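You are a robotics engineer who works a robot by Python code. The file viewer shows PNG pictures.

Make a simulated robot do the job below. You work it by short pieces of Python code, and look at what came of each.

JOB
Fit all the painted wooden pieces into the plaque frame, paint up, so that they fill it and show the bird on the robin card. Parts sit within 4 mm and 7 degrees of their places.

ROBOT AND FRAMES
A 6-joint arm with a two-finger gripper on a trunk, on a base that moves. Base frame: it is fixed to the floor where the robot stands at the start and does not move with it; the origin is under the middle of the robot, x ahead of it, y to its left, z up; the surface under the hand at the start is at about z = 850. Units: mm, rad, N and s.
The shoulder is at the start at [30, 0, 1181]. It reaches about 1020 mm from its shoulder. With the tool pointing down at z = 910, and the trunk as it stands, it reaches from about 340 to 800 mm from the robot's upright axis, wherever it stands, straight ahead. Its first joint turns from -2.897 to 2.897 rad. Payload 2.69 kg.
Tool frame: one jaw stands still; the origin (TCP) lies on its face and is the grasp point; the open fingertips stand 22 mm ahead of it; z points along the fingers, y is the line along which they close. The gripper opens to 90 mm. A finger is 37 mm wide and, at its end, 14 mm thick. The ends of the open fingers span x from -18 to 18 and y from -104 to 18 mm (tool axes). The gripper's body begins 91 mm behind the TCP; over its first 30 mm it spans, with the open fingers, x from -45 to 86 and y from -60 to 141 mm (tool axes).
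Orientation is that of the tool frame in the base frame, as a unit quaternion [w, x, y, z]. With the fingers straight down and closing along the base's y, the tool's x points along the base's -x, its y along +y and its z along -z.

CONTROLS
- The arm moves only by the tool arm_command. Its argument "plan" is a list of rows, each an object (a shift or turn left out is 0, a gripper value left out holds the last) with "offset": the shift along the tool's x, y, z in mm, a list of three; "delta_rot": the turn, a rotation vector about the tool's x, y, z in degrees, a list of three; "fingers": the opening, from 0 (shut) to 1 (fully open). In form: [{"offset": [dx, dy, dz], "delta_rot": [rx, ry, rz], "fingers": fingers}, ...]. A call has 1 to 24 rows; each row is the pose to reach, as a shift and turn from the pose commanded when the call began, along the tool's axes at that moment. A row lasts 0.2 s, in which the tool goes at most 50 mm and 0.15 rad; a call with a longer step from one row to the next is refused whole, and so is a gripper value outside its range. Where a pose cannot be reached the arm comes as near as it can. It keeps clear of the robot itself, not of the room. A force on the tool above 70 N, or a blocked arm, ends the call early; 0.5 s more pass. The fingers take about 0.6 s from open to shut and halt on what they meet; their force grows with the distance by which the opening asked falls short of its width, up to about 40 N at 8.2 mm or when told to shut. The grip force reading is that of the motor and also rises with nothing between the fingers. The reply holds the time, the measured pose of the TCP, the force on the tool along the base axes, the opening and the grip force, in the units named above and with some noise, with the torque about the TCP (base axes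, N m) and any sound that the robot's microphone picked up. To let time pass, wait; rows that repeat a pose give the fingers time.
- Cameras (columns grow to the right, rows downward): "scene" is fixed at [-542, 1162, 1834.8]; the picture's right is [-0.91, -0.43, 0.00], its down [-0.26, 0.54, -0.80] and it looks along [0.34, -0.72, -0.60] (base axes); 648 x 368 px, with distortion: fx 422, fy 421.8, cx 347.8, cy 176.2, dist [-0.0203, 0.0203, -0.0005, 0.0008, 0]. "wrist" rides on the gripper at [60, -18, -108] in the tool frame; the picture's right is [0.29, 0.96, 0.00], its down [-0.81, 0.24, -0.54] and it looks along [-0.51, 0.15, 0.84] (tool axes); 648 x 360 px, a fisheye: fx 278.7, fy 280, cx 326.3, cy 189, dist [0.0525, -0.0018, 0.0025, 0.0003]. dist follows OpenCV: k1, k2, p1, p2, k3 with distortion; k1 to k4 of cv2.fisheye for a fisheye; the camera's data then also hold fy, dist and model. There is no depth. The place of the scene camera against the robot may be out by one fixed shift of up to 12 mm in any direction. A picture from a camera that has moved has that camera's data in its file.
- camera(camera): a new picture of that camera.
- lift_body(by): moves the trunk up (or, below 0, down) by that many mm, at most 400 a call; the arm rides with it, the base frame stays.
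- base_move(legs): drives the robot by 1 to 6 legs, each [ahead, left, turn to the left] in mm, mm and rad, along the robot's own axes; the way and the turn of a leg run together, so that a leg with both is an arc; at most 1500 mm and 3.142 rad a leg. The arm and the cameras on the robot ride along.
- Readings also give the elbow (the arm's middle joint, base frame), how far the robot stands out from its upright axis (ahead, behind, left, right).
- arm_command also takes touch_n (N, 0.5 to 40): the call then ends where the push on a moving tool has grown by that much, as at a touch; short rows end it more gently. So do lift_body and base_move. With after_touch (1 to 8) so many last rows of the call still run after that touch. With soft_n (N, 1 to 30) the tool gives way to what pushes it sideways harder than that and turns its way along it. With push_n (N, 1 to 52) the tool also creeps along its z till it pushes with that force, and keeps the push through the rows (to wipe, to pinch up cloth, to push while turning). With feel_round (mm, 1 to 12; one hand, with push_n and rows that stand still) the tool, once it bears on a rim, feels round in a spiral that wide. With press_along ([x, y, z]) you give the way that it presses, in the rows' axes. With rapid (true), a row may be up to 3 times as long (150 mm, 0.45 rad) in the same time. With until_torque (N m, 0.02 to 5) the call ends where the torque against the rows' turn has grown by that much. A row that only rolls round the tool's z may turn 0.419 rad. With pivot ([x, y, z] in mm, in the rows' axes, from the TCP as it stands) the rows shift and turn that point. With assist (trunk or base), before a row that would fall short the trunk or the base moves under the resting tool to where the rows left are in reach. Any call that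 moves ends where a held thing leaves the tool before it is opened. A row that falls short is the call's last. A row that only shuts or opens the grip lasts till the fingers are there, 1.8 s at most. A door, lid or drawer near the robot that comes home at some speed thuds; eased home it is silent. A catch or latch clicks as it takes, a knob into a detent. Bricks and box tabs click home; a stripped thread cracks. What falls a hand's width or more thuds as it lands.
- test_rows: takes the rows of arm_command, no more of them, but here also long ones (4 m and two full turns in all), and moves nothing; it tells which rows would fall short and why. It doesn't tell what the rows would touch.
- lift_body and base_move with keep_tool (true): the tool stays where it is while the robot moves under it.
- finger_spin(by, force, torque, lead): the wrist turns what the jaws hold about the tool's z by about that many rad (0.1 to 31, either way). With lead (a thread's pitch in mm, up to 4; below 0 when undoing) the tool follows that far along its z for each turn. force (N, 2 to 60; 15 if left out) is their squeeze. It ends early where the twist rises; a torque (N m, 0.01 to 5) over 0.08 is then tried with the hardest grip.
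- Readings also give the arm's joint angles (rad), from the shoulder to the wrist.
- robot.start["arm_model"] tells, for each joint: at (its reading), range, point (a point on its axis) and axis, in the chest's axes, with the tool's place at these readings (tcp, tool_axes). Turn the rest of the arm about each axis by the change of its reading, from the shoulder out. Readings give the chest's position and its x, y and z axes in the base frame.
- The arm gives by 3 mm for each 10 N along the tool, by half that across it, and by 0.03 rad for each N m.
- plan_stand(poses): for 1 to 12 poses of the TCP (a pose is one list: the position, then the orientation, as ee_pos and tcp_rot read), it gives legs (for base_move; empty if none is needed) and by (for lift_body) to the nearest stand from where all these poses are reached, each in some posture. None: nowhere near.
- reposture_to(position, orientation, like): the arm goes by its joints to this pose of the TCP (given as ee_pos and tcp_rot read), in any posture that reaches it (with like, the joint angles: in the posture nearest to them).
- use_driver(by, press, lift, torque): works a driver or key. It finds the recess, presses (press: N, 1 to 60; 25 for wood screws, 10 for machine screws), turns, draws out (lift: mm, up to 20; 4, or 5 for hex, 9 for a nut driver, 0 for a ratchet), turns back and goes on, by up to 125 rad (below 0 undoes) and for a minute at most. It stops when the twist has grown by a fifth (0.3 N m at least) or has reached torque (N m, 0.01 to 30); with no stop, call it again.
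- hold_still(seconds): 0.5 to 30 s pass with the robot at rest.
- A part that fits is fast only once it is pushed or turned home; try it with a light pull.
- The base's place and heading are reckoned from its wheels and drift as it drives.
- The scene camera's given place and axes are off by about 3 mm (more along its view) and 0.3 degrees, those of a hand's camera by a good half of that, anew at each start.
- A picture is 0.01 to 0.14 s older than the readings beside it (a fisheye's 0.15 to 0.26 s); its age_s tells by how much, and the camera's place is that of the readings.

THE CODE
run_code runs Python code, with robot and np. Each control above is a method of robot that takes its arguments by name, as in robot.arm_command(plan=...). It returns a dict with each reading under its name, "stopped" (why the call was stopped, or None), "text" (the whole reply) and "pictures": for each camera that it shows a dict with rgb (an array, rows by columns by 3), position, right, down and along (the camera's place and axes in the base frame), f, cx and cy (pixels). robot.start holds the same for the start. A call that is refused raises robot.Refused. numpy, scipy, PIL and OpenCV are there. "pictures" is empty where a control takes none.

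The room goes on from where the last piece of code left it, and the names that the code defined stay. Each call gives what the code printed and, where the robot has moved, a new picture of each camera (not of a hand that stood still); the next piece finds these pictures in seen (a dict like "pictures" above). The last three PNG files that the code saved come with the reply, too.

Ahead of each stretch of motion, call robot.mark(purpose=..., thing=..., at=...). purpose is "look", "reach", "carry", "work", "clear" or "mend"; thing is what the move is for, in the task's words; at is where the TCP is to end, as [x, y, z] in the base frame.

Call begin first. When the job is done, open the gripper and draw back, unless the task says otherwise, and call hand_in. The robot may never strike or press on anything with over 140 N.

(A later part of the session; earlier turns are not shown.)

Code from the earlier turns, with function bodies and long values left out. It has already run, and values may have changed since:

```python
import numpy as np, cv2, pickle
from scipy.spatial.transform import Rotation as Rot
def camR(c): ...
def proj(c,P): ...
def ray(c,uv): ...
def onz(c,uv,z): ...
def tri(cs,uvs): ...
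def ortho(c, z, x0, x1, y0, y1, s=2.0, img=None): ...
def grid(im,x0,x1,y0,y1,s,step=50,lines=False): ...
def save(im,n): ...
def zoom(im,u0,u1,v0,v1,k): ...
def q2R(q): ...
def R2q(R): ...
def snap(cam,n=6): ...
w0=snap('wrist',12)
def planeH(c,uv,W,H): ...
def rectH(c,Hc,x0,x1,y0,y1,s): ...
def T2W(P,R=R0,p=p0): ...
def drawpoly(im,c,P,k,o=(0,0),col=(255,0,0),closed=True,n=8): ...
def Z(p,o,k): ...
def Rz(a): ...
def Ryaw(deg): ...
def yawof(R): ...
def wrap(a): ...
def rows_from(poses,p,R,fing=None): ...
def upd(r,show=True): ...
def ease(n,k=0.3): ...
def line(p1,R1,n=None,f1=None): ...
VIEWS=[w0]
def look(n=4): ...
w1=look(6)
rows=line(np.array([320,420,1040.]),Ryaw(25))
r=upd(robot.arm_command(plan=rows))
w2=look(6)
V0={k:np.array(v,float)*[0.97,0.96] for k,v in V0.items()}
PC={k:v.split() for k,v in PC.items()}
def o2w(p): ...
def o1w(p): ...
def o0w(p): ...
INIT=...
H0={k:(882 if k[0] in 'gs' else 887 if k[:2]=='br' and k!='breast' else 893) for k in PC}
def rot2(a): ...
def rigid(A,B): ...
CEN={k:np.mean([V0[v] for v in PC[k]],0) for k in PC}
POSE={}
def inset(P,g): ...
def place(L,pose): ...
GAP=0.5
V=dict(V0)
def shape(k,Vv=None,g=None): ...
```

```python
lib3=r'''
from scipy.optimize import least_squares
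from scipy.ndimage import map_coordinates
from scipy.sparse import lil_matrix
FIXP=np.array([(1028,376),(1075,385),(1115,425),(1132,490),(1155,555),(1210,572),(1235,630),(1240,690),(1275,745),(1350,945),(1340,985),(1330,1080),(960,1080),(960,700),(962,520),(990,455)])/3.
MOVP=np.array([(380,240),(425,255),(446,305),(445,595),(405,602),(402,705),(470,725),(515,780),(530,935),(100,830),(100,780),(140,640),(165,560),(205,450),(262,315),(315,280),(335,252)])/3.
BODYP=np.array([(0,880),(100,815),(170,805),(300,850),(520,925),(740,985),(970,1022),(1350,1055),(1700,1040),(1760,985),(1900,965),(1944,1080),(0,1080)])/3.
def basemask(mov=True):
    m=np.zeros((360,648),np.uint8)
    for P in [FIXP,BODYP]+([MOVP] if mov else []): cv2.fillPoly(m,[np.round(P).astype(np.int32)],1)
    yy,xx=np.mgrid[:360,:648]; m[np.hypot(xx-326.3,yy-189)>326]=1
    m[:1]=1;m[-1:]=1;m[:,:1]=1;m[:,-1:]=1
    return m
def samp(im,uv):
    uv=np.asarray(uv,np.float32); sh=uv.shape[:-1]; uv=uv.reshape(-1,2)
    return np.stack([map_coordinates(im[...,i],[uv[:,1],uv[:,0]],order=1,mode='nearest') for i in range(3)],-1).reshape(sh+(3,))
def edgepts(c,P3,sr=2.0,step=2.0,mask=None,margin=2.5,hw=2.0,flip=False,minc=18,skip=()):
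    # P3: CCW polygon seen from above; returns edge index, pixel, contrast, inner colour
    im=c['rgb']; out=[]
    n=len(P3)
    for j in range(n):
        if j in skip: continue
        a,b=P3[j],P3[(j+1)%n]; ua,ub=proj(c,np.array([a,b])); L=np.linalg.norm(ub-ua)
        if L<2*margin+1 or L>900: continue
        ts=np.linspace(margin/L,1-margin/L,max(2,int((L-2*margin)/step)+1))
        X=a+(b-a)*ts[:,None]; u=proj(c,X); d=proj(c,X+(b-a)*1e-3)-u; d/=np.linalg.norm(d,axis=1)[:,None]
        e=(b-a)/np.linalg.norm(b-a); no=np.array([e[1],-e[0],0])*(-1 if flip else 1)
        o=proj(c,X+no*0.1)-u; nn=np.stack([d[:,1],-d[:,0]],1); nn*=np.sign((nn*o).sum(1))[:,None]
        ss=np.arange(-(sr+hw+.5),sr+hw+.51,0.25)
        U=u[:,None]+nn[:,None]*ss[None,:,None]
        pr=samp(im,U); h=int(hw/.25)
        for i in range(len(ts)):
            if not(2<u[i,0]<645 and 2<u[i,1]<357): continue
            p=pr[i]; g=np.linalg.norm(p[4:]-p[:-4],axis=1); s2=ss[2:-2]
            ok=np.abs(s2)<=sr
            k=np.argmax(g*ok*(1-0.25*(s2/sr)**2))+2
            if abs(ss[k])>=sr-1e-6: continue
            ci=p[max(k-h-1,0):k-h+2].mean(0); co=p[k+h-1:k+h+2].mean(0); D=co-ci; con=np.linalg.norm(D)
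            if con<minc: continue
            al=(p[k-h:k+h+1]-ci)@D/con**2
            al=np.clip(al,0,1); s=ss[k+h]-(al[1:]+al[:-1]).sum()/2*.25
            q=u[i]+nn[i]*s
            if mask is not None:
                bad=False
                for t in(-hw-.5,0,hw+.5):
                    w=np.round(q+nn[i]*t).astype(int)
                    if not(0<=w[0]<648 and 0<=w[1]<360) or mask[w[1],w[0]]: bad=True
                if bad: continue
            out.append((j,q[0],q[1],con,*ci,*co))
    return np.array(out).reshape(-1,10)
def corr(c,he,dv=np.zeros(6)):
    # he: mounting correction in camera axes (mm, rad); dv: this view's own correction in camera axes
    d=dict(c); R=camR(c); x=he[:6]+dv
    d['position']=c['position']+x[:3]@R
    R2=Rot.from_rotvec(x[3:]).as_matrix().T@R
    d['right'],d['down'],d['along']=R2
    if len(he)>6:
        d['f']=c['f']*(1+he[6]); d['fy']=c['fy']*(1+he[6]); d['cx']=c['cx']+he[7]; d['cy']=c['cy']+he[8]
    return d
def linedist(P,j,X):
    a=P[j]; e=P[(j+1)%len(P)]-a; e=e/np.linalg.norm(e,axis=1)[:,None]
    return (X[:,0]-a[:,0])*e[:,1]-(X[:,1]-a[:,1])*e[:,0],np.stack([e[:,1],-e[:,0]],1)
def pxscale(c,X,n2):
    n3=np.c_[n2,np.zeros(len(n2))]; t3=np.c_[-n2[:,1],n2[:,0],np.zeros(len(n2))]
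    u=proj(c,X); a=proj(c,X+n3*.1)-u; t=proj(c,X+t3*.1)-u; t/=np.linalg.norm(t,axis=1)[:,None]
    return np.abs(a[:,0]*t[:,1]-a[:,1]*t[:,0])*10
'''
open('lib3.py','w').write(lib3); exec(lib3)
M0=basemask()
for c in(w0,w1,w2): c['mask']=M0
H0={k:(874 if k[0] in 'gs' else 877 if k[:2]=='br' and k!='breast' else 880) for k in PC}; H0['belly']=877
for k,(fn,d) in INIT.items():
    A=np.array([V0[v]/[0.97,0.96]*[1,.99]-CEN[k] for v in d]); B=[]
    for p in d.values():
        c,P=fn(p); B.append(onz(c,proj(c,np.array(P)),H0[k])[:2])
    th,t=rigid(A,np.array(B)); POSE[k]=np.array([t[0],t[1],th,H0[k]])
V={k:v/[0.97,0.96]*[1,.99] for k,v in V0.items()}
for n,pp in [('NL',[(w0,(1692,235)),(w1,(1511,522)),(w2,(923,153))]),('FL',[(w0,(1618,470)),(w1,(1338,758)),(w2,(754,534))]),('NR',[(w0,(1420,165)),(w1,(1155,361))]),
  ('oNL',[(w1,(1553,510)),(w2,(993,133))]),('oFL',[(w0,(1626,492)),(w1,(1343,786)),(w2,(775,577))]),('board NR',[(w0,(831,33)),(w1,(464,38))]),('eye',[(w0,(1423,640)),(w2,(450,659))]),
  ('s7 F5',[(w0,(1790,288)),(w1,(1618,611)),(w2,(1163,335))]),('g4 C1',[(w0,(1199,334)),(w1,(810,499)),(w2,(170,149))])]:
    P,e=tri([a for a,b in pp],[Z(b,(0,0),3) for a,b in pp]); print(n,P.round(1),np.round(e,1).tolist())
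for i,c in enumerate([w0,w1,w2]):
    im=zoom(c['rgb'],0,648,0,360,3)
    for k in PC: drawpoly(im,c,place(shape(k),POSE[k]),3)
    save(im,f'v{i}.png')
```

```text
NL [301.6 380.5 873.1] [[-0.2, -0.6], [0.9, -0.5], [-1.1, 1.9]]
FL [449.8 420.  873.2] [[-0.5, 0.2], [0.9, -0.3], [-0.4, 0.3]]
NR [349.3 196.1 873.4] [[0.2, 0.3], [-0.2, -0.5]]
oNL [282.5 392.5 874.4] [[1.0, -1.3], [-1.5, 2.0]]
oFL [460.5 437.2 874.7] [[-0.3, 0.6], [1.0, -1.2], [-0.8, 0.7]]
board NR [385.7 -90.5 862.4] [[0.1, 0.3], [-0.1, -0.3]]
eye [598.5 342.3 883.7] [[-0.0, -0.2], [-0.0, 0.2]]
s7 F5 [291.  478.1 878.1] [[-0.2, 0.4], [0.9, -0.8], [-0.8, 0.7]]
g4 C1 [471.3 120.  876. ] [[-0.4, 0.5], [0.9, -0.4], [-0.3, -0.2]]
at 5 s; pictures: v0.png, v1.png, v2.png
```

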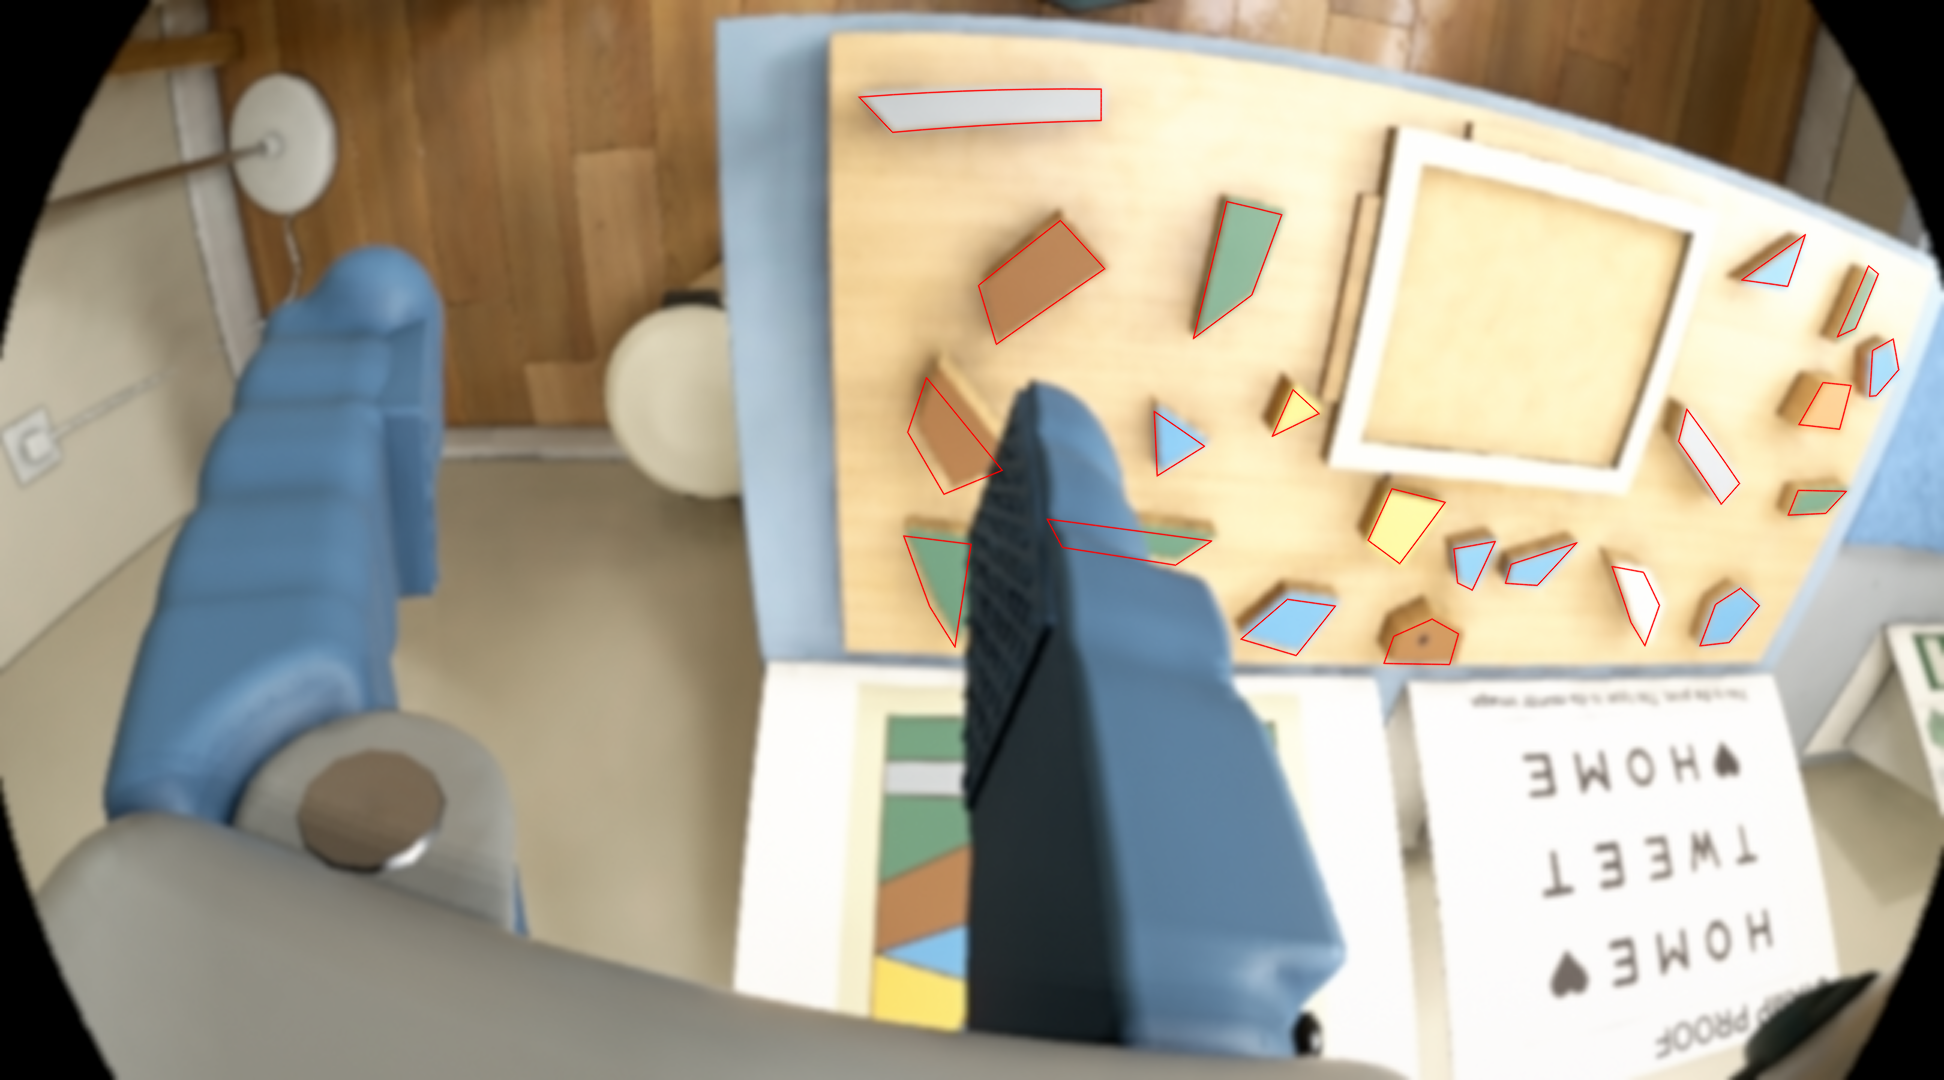

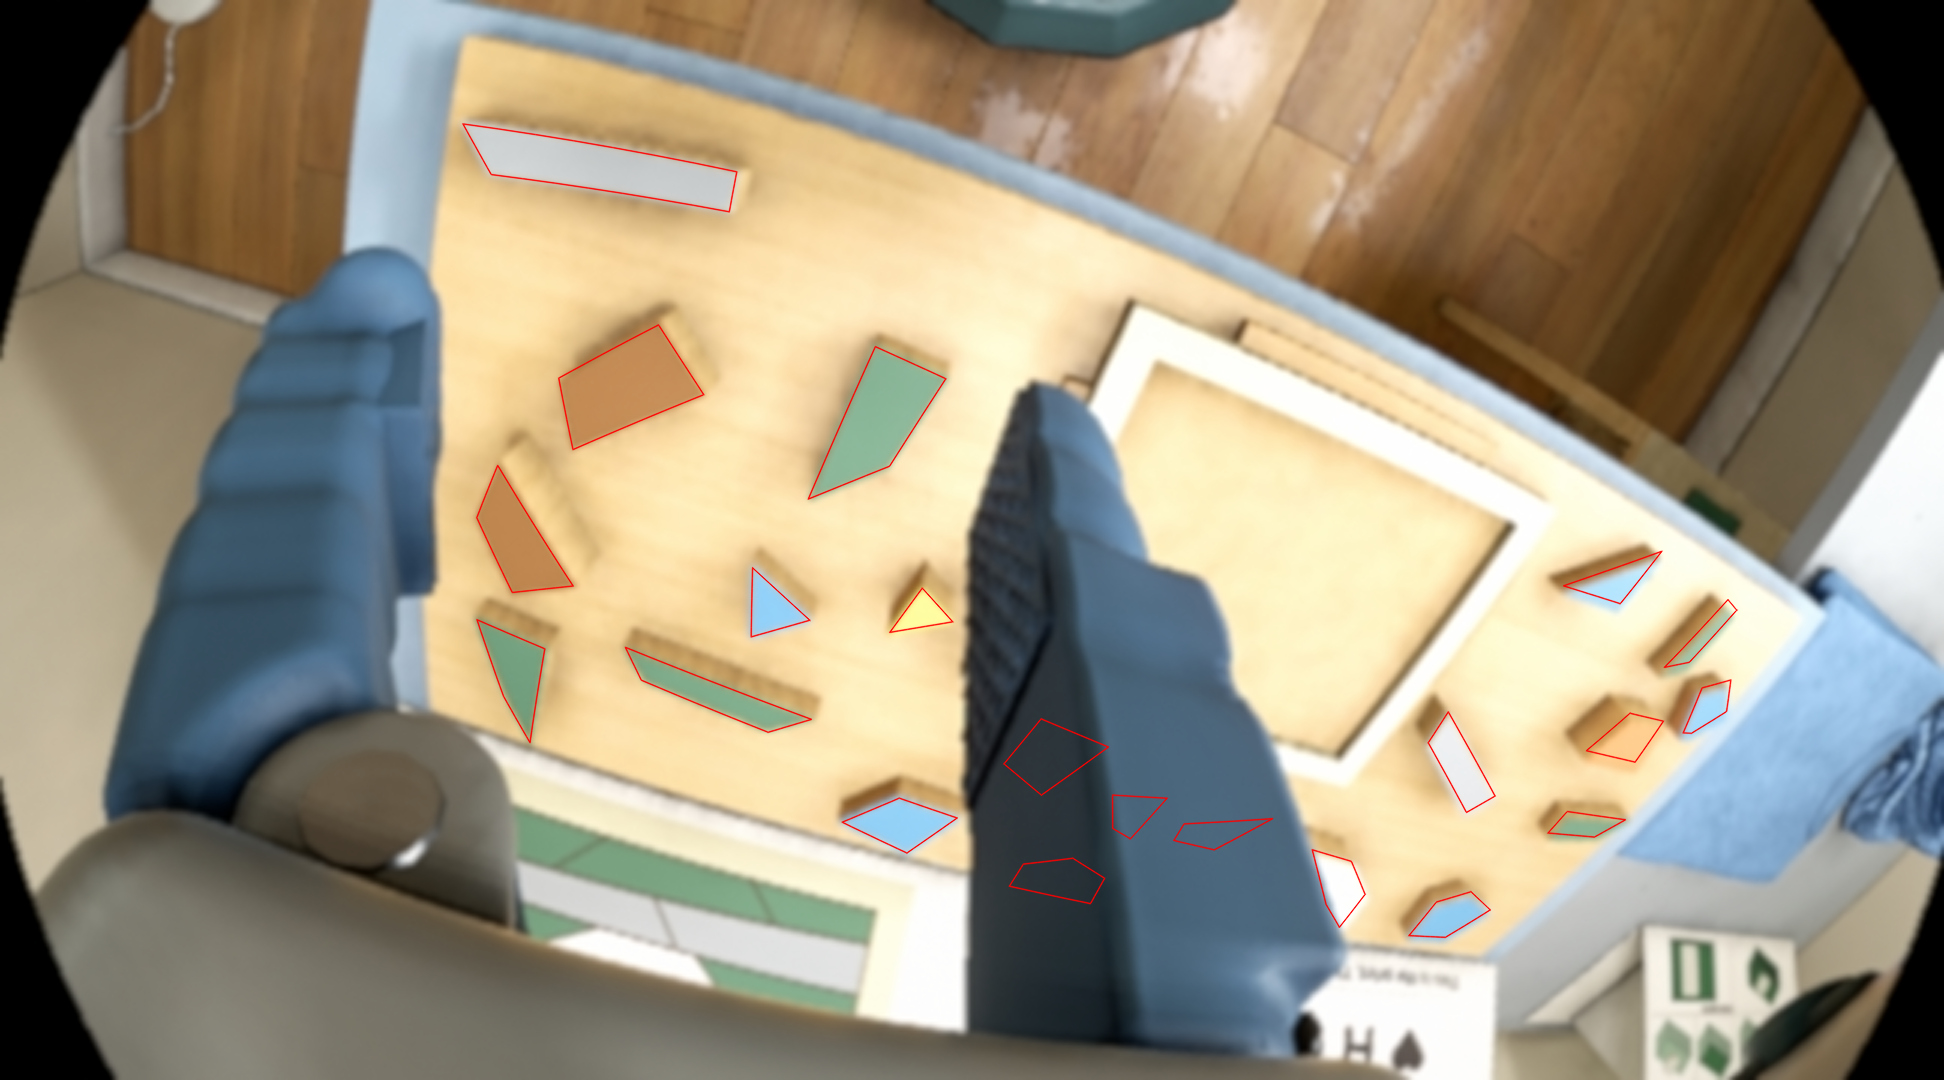

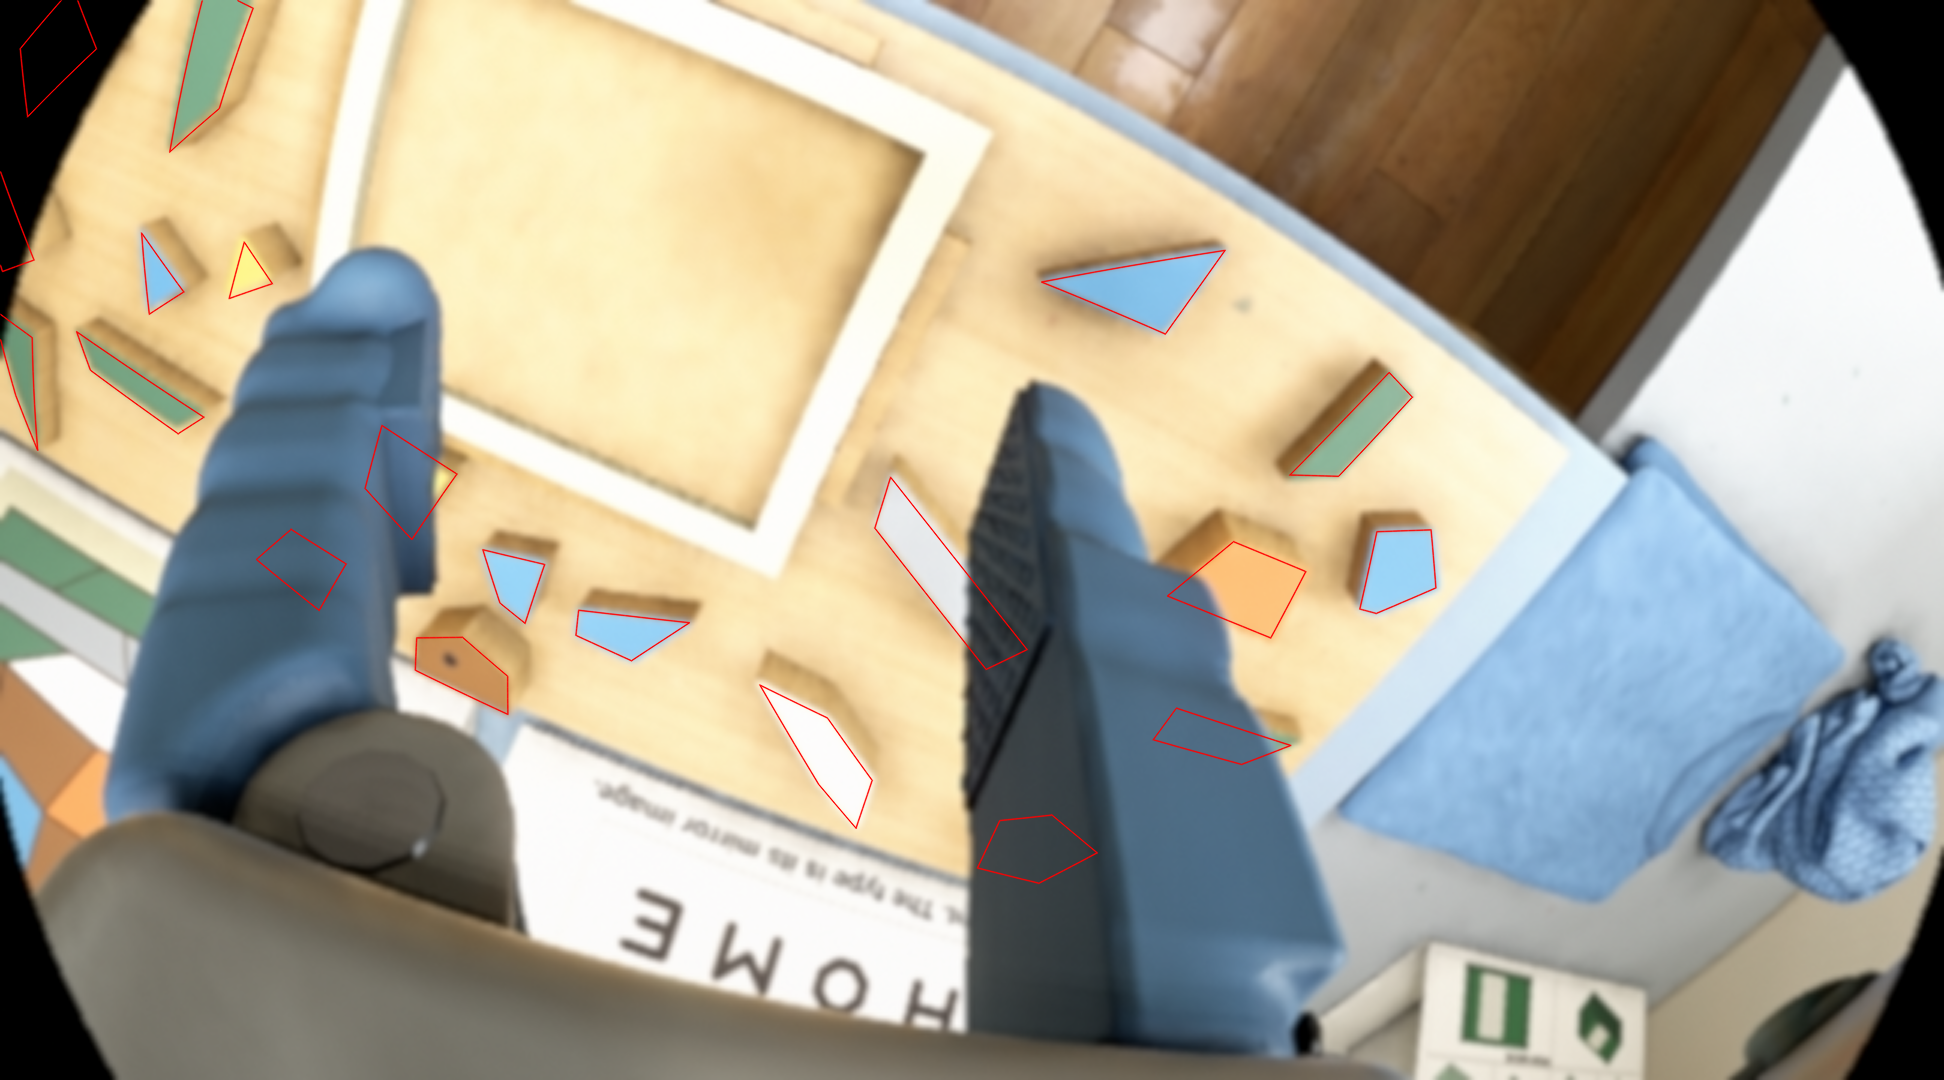

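```python
import time
H0={k:(876.5 if k[0] in 'gs' else 879 if k[:2]=='br' and k!='breast' else 884) for k in PC}; H0['belly']=881; H0['wing']=887
for k,(fn,d) in INIT.items():
    A=np.array([V[v]-CEN[k] for v in d]); B=[]
    for p in d.values():
        c,P=fn(p); B.append(onz(c,proj(c,np.array(P)),H0[k])[:2])
    th,t=rigid(A,np.array(B)); POSE[k]=np.array([t[0],t[1],th,H0[k]])
VN=list(V)
PAR={'he':np.zeros(9),'V':np.array([V[k] for k in VN]).ravel(),'g':np.array([0.4]),'WH':np.array([190,148.5]),
     'fr':np.array([399.5,308,np.radians(14.7-90),874]),'fd':np.array([191,153,219,181.])}
for k in PC: PAR['p_'+k]=POSE[k].copy()
for i in range(3): PAR['v%d'%i]=np.zeros(6)
def rect(w,h): return np.array([(-w/2,-h/2),(w/2,-h/2),(w/2,h/2),(-w/2,h/2)])
IDX={k:[VN.index(v) for v in PC[k]] for k in PC}
def shp(k,P=None):
    P=PAR if P is None else P
    return inset(P['V'].reshape(-1,2)[IDX[k]],P['g'][0])-CEN[k]
def objpoly(o,P=None):
    P=PAR if P is None else P
    if o=='fi': return place(rect(*P['fd'][:2]),P['fr'])
    if o=='fo': return place(rect(*P['fd'][2:]),P['fr'])
    return place(shp(o.split('@')[0],P),P['p_'+o])
def cam(i,P=None):
    P=PAR if P is None else P
    return corr(VIEWS[i],P['he'],P['v%d'%i])
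def paintok(k,E):
    ci=E[:,4:7]; r,g,b=ci.T
    k=k.split('@')[0]
    if k in('fi','fo','belly'): return (ci.min(1)>195)&(r-b<45)
    if k in('sun','beak'): return (g>170)&(g-b>55)&(r-g<45)
    if k[0]=='g': return (g>r+8)&(g>b)
    if k[0]=='s': return (b>r+30)&(b>170)
    if k in('br1','br2'): return (np.abs(r-b)<28)&(g>140)
    if k=='breast': return (r>200)&(r-g>35)&(r-b>90)
    return (r-g>35)&(r<235)&(r-b>65)
OBS={}
def measure(i,objs,sr=2.0,**kw):
    c=cam(i)
    for o in objs:
        E=edgepts(c,objpoly(o),sr=sr,mask=VIEWS[i]['mask'],flip=(o=='fi'),step=4 if o in('fi','fo') else 2,**kw)
        if len(E): E=E[paintok(o,E)]
        if len(E)>=3: OBS[(i,o)]=E
        else: OBS.pop((i,o),None)
def obsres(key,P,cams=None,scale=None):
    i,o=key; E=OBS[key]; c=cams[i] if cams else cam(i,P); Q=objpoly(o,P)
    X=onz(c,E[:,1:3],Q[0,2]); d,n=linedist(Q[:,:2],E[:,0].astype(int),X)
    if scale is None: return d,pxscale(c,X,n)
    return d*scale
def priors(P):
    Vv=dict(zip(VN,P['V'].reshape(-1,2))); W,H=P['WH']; r=[]
    for k in VN:
        if k[0]=='A': r.append(Vv[k][1]*30)
        if k[0]=='T': r.append((Vv[k][1]-H)*30)
        if k[1]=='0': r.append(Vv[k][0]*30)
        if k in('A3','B4','C4','D4','E4','T5'): r.append((Vv[k][0]-W)*30)
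        r+=list((Vv[k]-V[k])/3)
    def col(a,b,m):
        e=Vv[b]-Vv[a]; d=Vv[m]-Vv[a]; return (e[0]*d[1]-e[1]*d[0])/np.linalg.norm(e)*10
    r+=[col('B0','B4',m) for m in('B1','B2','B3')]+[col('C0','C4',m) for m in('C1','C2','C3')]+[col('F0','E1','F1')]
    r+=list(P['he']/np.array([2,2,2,.004,.004,.004,.002,.5,.5]))
    return np.array(r)
VS=np.array([.5,.5,.5,.002,.002,.002])
def solve(free,keys=None,it=6,sig=0.5,extra=None,verbose=False):
    keys=list(OBS) if keys is None else keys
    free=[f for f in free if f in PAR]
    off=dict(zip(free,np.cumsum([0]+[len(PAR[f]) for f in free]))); N=sum(len(PAR[f]) for f in free)
    def eps(f,j):
        if f=='he' or f[0]=='v': return 1e-3 if j<3 or j>6 else 1e-6
        return 1e-5 if (j==2 and (f[:2]=='p_' or f=='fr')) else 1e-3
    for t in range(it):
        A=np.zeros((N,N)); b=np.zeros(N); cost=0; n=0
        views=sorted({k[0] for k in keys}); cams={i:cam(i) for i in views}
        dc={}
        for i in views:
            for f in('he','v%d'%i):
                if f in off:
                    for j in range(len(PAR[f])):
                        P=dict(PAR); P[f]=PAR[f].copy(); P[f][j]+=eps(f,j); dc[(i,f,j)]=cam(i,P)
        for key in keys:
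            i,o=key; d,s=obsres(key,PAR,cams); r=d*s; cols=[]; J=[]
            for f in('he','v%d'%i):
                if f in off:
                    for j in range(len(PAR[f])):
                        J.append((obsres(key,PAR,{i:dc[(i,f,j)]},s)-r)/eps(f,j)); cols.append(off[f]+j)
            if o in('fi','fo'): dep=[('fr',range(4)),('fd',range(4))]
            else: dep=[('p_'+o,range(4)),('g',[0]),('V',[2*a+e for a in IDX[o.split('@')[0]] for e in(0,1)])]
            for f,js in dep:
                if f in off:
                    for j in js:
                        P=dict(PAR); P[f]=PAR[f].copy(); P[f][j]+=eps(f,j)
                        J.append((obsres(key,P,cams,s)-r)/eps(f,j)); cols.append(off[f]+j)
            if not cols: continue
            J=np.array(J).T; w=1/(1+(r/sig)**2)/sig**2*0.5*WT.get(o.split('@')[0],1)
            A[np.ix_(cols,cols)]+=J.T@(J*w[:,None]); b[cols]+=J.T@(w*r); cost+=(np.minimum(r*r,1)).sum(); n+=len(r)
        def allpri(P):
            rr=[priors(P)]+[P[f]/VSI.get(f,VS) for f in free if f[0]=='v']
            if extra: rr.append(np.array(extra(P),float).ravel())
            return np.concatenate(rr)
        r=allpri(PAR); J=np.zeros((len(r),N))
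        for f in free:
            for j in range(len(PAR[f])):
                P=dict(PAR); P[f]=PAR[f].copy(); P[f][j]+=eps(f,j); J[:,off[f]+j]=(allpri(P)-r)/eps(f,j)
        A+=J.T@J+np.eye(N)*1e-3; b+=J.T@r
        dx=-np.linalg.solve(A,b)
        for f in free: PAR[f]=PAR[f]+dx[off[f]:off[f]+len(PAR[f])]
    C=np.linalg.inv(A); SD.update({f:np.sqrt(np.diag(C))[off[f]:off[f]+len(PAR[f])] for f in free})
    return np.sqrt(cost/max(n,1)),n
SD={}; VSI={}; WT={'belly':.5,'sun':.5,'beak':.5,'fo':.3}
t0=time.time()
ALL=list(PC)+['fi','fo']
for rnd,sr in enumerate([2.5,2,1.5]):
    for i in range(3): measure(i,ALL,sr)
    print(solve(list(PAR),it=3,sig=[1,.6,.4][rnd]),time.time()-t0)
np.set_printoptions(precision=2,suppress=True,linewidth=160)
for f in PAR:
    if f=='he' or f[0]=='v': print(f,PAR[f][:3],np.degrees(PAR[f][3:6]),PAR[f][6:]*[100,1,1][:len(PAR[f])-6],SD[f][:3])
    elif f!='V': print(f,PAR[f],SD[f])
print({k:v.round(1).tolist() for k,v in zip(VN,PAR['V'].reshape(-1,2))})
def overlay(i,objs=None,k=3,box=(0,648,0,360),pts=True):
    c=cam(i); im=zoom(c['rgb'],*box,k); o0=np.array([box[0],box[2]])
    for o in (objs if objs is not None else [b for a,b in OBS if a==i]):
        drawpoly(im,c,objpoly(o),k,o0)
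        if pts and (i,o) in OBS:
            for q in OBS[(i,o)][:,1:3]: cv2.circle(im,tuple(np.round((q-o0+.5)*k-.5).astype(int)),1,(0,0,0),-1)
    return im
for i in range(3): save(overlay(i),f'v{i}.png')
```

```text
(np.float64(0.256602380204351), 2183) 4.388242483139038
(np.float64(0.24629609623984372), 2318) 8.781312465667725
(np.float64(0.23539075737381868), 2335) 13.312673091888428
he [ 0.78 -0.78 -0.5 ] [ 0.08  0.1  -0.21] [-0.04 -0.17  0.34] [1.65 1.74 1.83]
g [-0.09] [0.07]
WH [189.47 149.11] [0.62 0.71]
fr [395.03 306.57  -1.32 876.21] [1.94 1.83 0.   2.07]
fd [190.59 152.7  222.15 183.63] [0.48 0.43 0.6  0.56]
p_g1 [259.75 556.22   0.09 877.67] [2.03 2.1  0.01 2.22]
p_g2 [587.95 128.63   1.71 877.54] [2.24 2.16 0.01 2.25]
p_g3 [389.85 640.05  -1.14 877.7 ] [2.33 3.42 0.02 2.68]
p_br1 [409.43 488.61  -1.86 880.23] [2.12 2.08 0.01 2.12]
p_br2 [397.65 -13.49   1.9  879.91] [1.91 1.83 0.   2.23]
p_g4 [425.09 125.06   0.16 878.41] [1.88 1.83 0.01 2.1 ]
p_g5 [648.66  41.77  -3.   877.39] [2.46 2.17 0.01 2.3 ]
p_belly [516.02 508.83  -1.99 884.77] [2.39 2.33 0.01 2.21]
p_breast [328.47 572.44  -1.26 888.17] [2.16 2.31 0.02 2.25]
p_wing [553.25  24.72  -2.09 889.98] [2.19 2.02 0.01 2.21]
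p_tail [462.1   37.3   -0.99 882.03] [2.02 1.88 0.01 2.21]
p_head [597.99 344.99   1.82 885.66] [2.38 2.18 0.02 2.22]
p_beak [488.98 187.31   2.77 883.79] [2.08 1.97 0.03 2.13]
p_s1 [610.64 252.81   3.11 877.95] [2.42 2.25 0.02 2.46]
p_s2 [288.96 625.09   2.35 877.17] [2.18 2.43 0.02 2.35]
p_s3 [535.6  344.41   0.16 878.59] [2.2  2.16 0.02 2.17]
p_s4 [530.22 399.23   2.18 877.94] [2.38 2.14 0.01 2.23]
p_s5 [501.82 616.76   0.75 877.53] [2.66 4.2  0.04 3.05]
p_s6 [527.25 124.96   1.29 877.77] [2.14 2.05 0.02 2.15]
p_s7 [276.46 463.31  -0.97 877.53] [2.01 2.   0.01 2.12]
p_sun [533.82 286.24  -3.02 882.32] [3.38 5.93 0.03 7.66]
v0 [ 0.03  0.4  -0.32] [-0.06  0.06 -0.04] [] [0.45 0.46 0.43]
v1 [ 0.49 -0.43  0.2 ] [ 0.03  0.1  -0.13] [] [0.39 0.42 0.37]
v2 [-0.47 -0.02  0.08] [ 0.05 -0.14  0.12] [] [0.48 0.47 0.45]
{'A0': [0.0, -0.0], 'A1': [56.7, 0.0], 'A2': [120.6, 0.0], 'A3': [189.5, 0.0], 'B0': [0.0, 14.7], 'B1': [41.5, 16.2], 'B2': [94.6, 18.1], 'B3': [139.2, 19.7], 'B4': [189.5, 21.5], 'C0': [-0.0, 36.7], 'C1': [70.6, 36.5], 'C2': [79.5, 36.5], 'C3': [115.6, 36.4], 'C4': [189.5, 36.2], 'D0': [0.0, 65.8], 'D1': [43.6, 60.0], 'D2': [80.3, 62.8], 'D3': [143.9, 55.0], 'D4': [189.5, 78.0], 'E1': [38.4, 96.6], 'E2': [92.0, 96.2], 'E3': [129.2, 84.4], 'E4': [189.5, 106.4], 'F0': [0.0, 110.8], 'F1': [9.7, 107.2], 'F2': [37.6, 119.2], 'F3': [60.3, 133.8], 'F4': [86.8, 122.4], 'F5': [144.9, 118.3], 'T0': [-0.0, 149.1], 'T1': [26.0, 149.1], 'T2': [65.0, 149.1], 'T3': [118.5, 149.1], 'T4': [155.5, 149.1], 'T5': [189.5, 149.1]}
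at 5 s; pictures: v0.png, v1.png, v2.png
```

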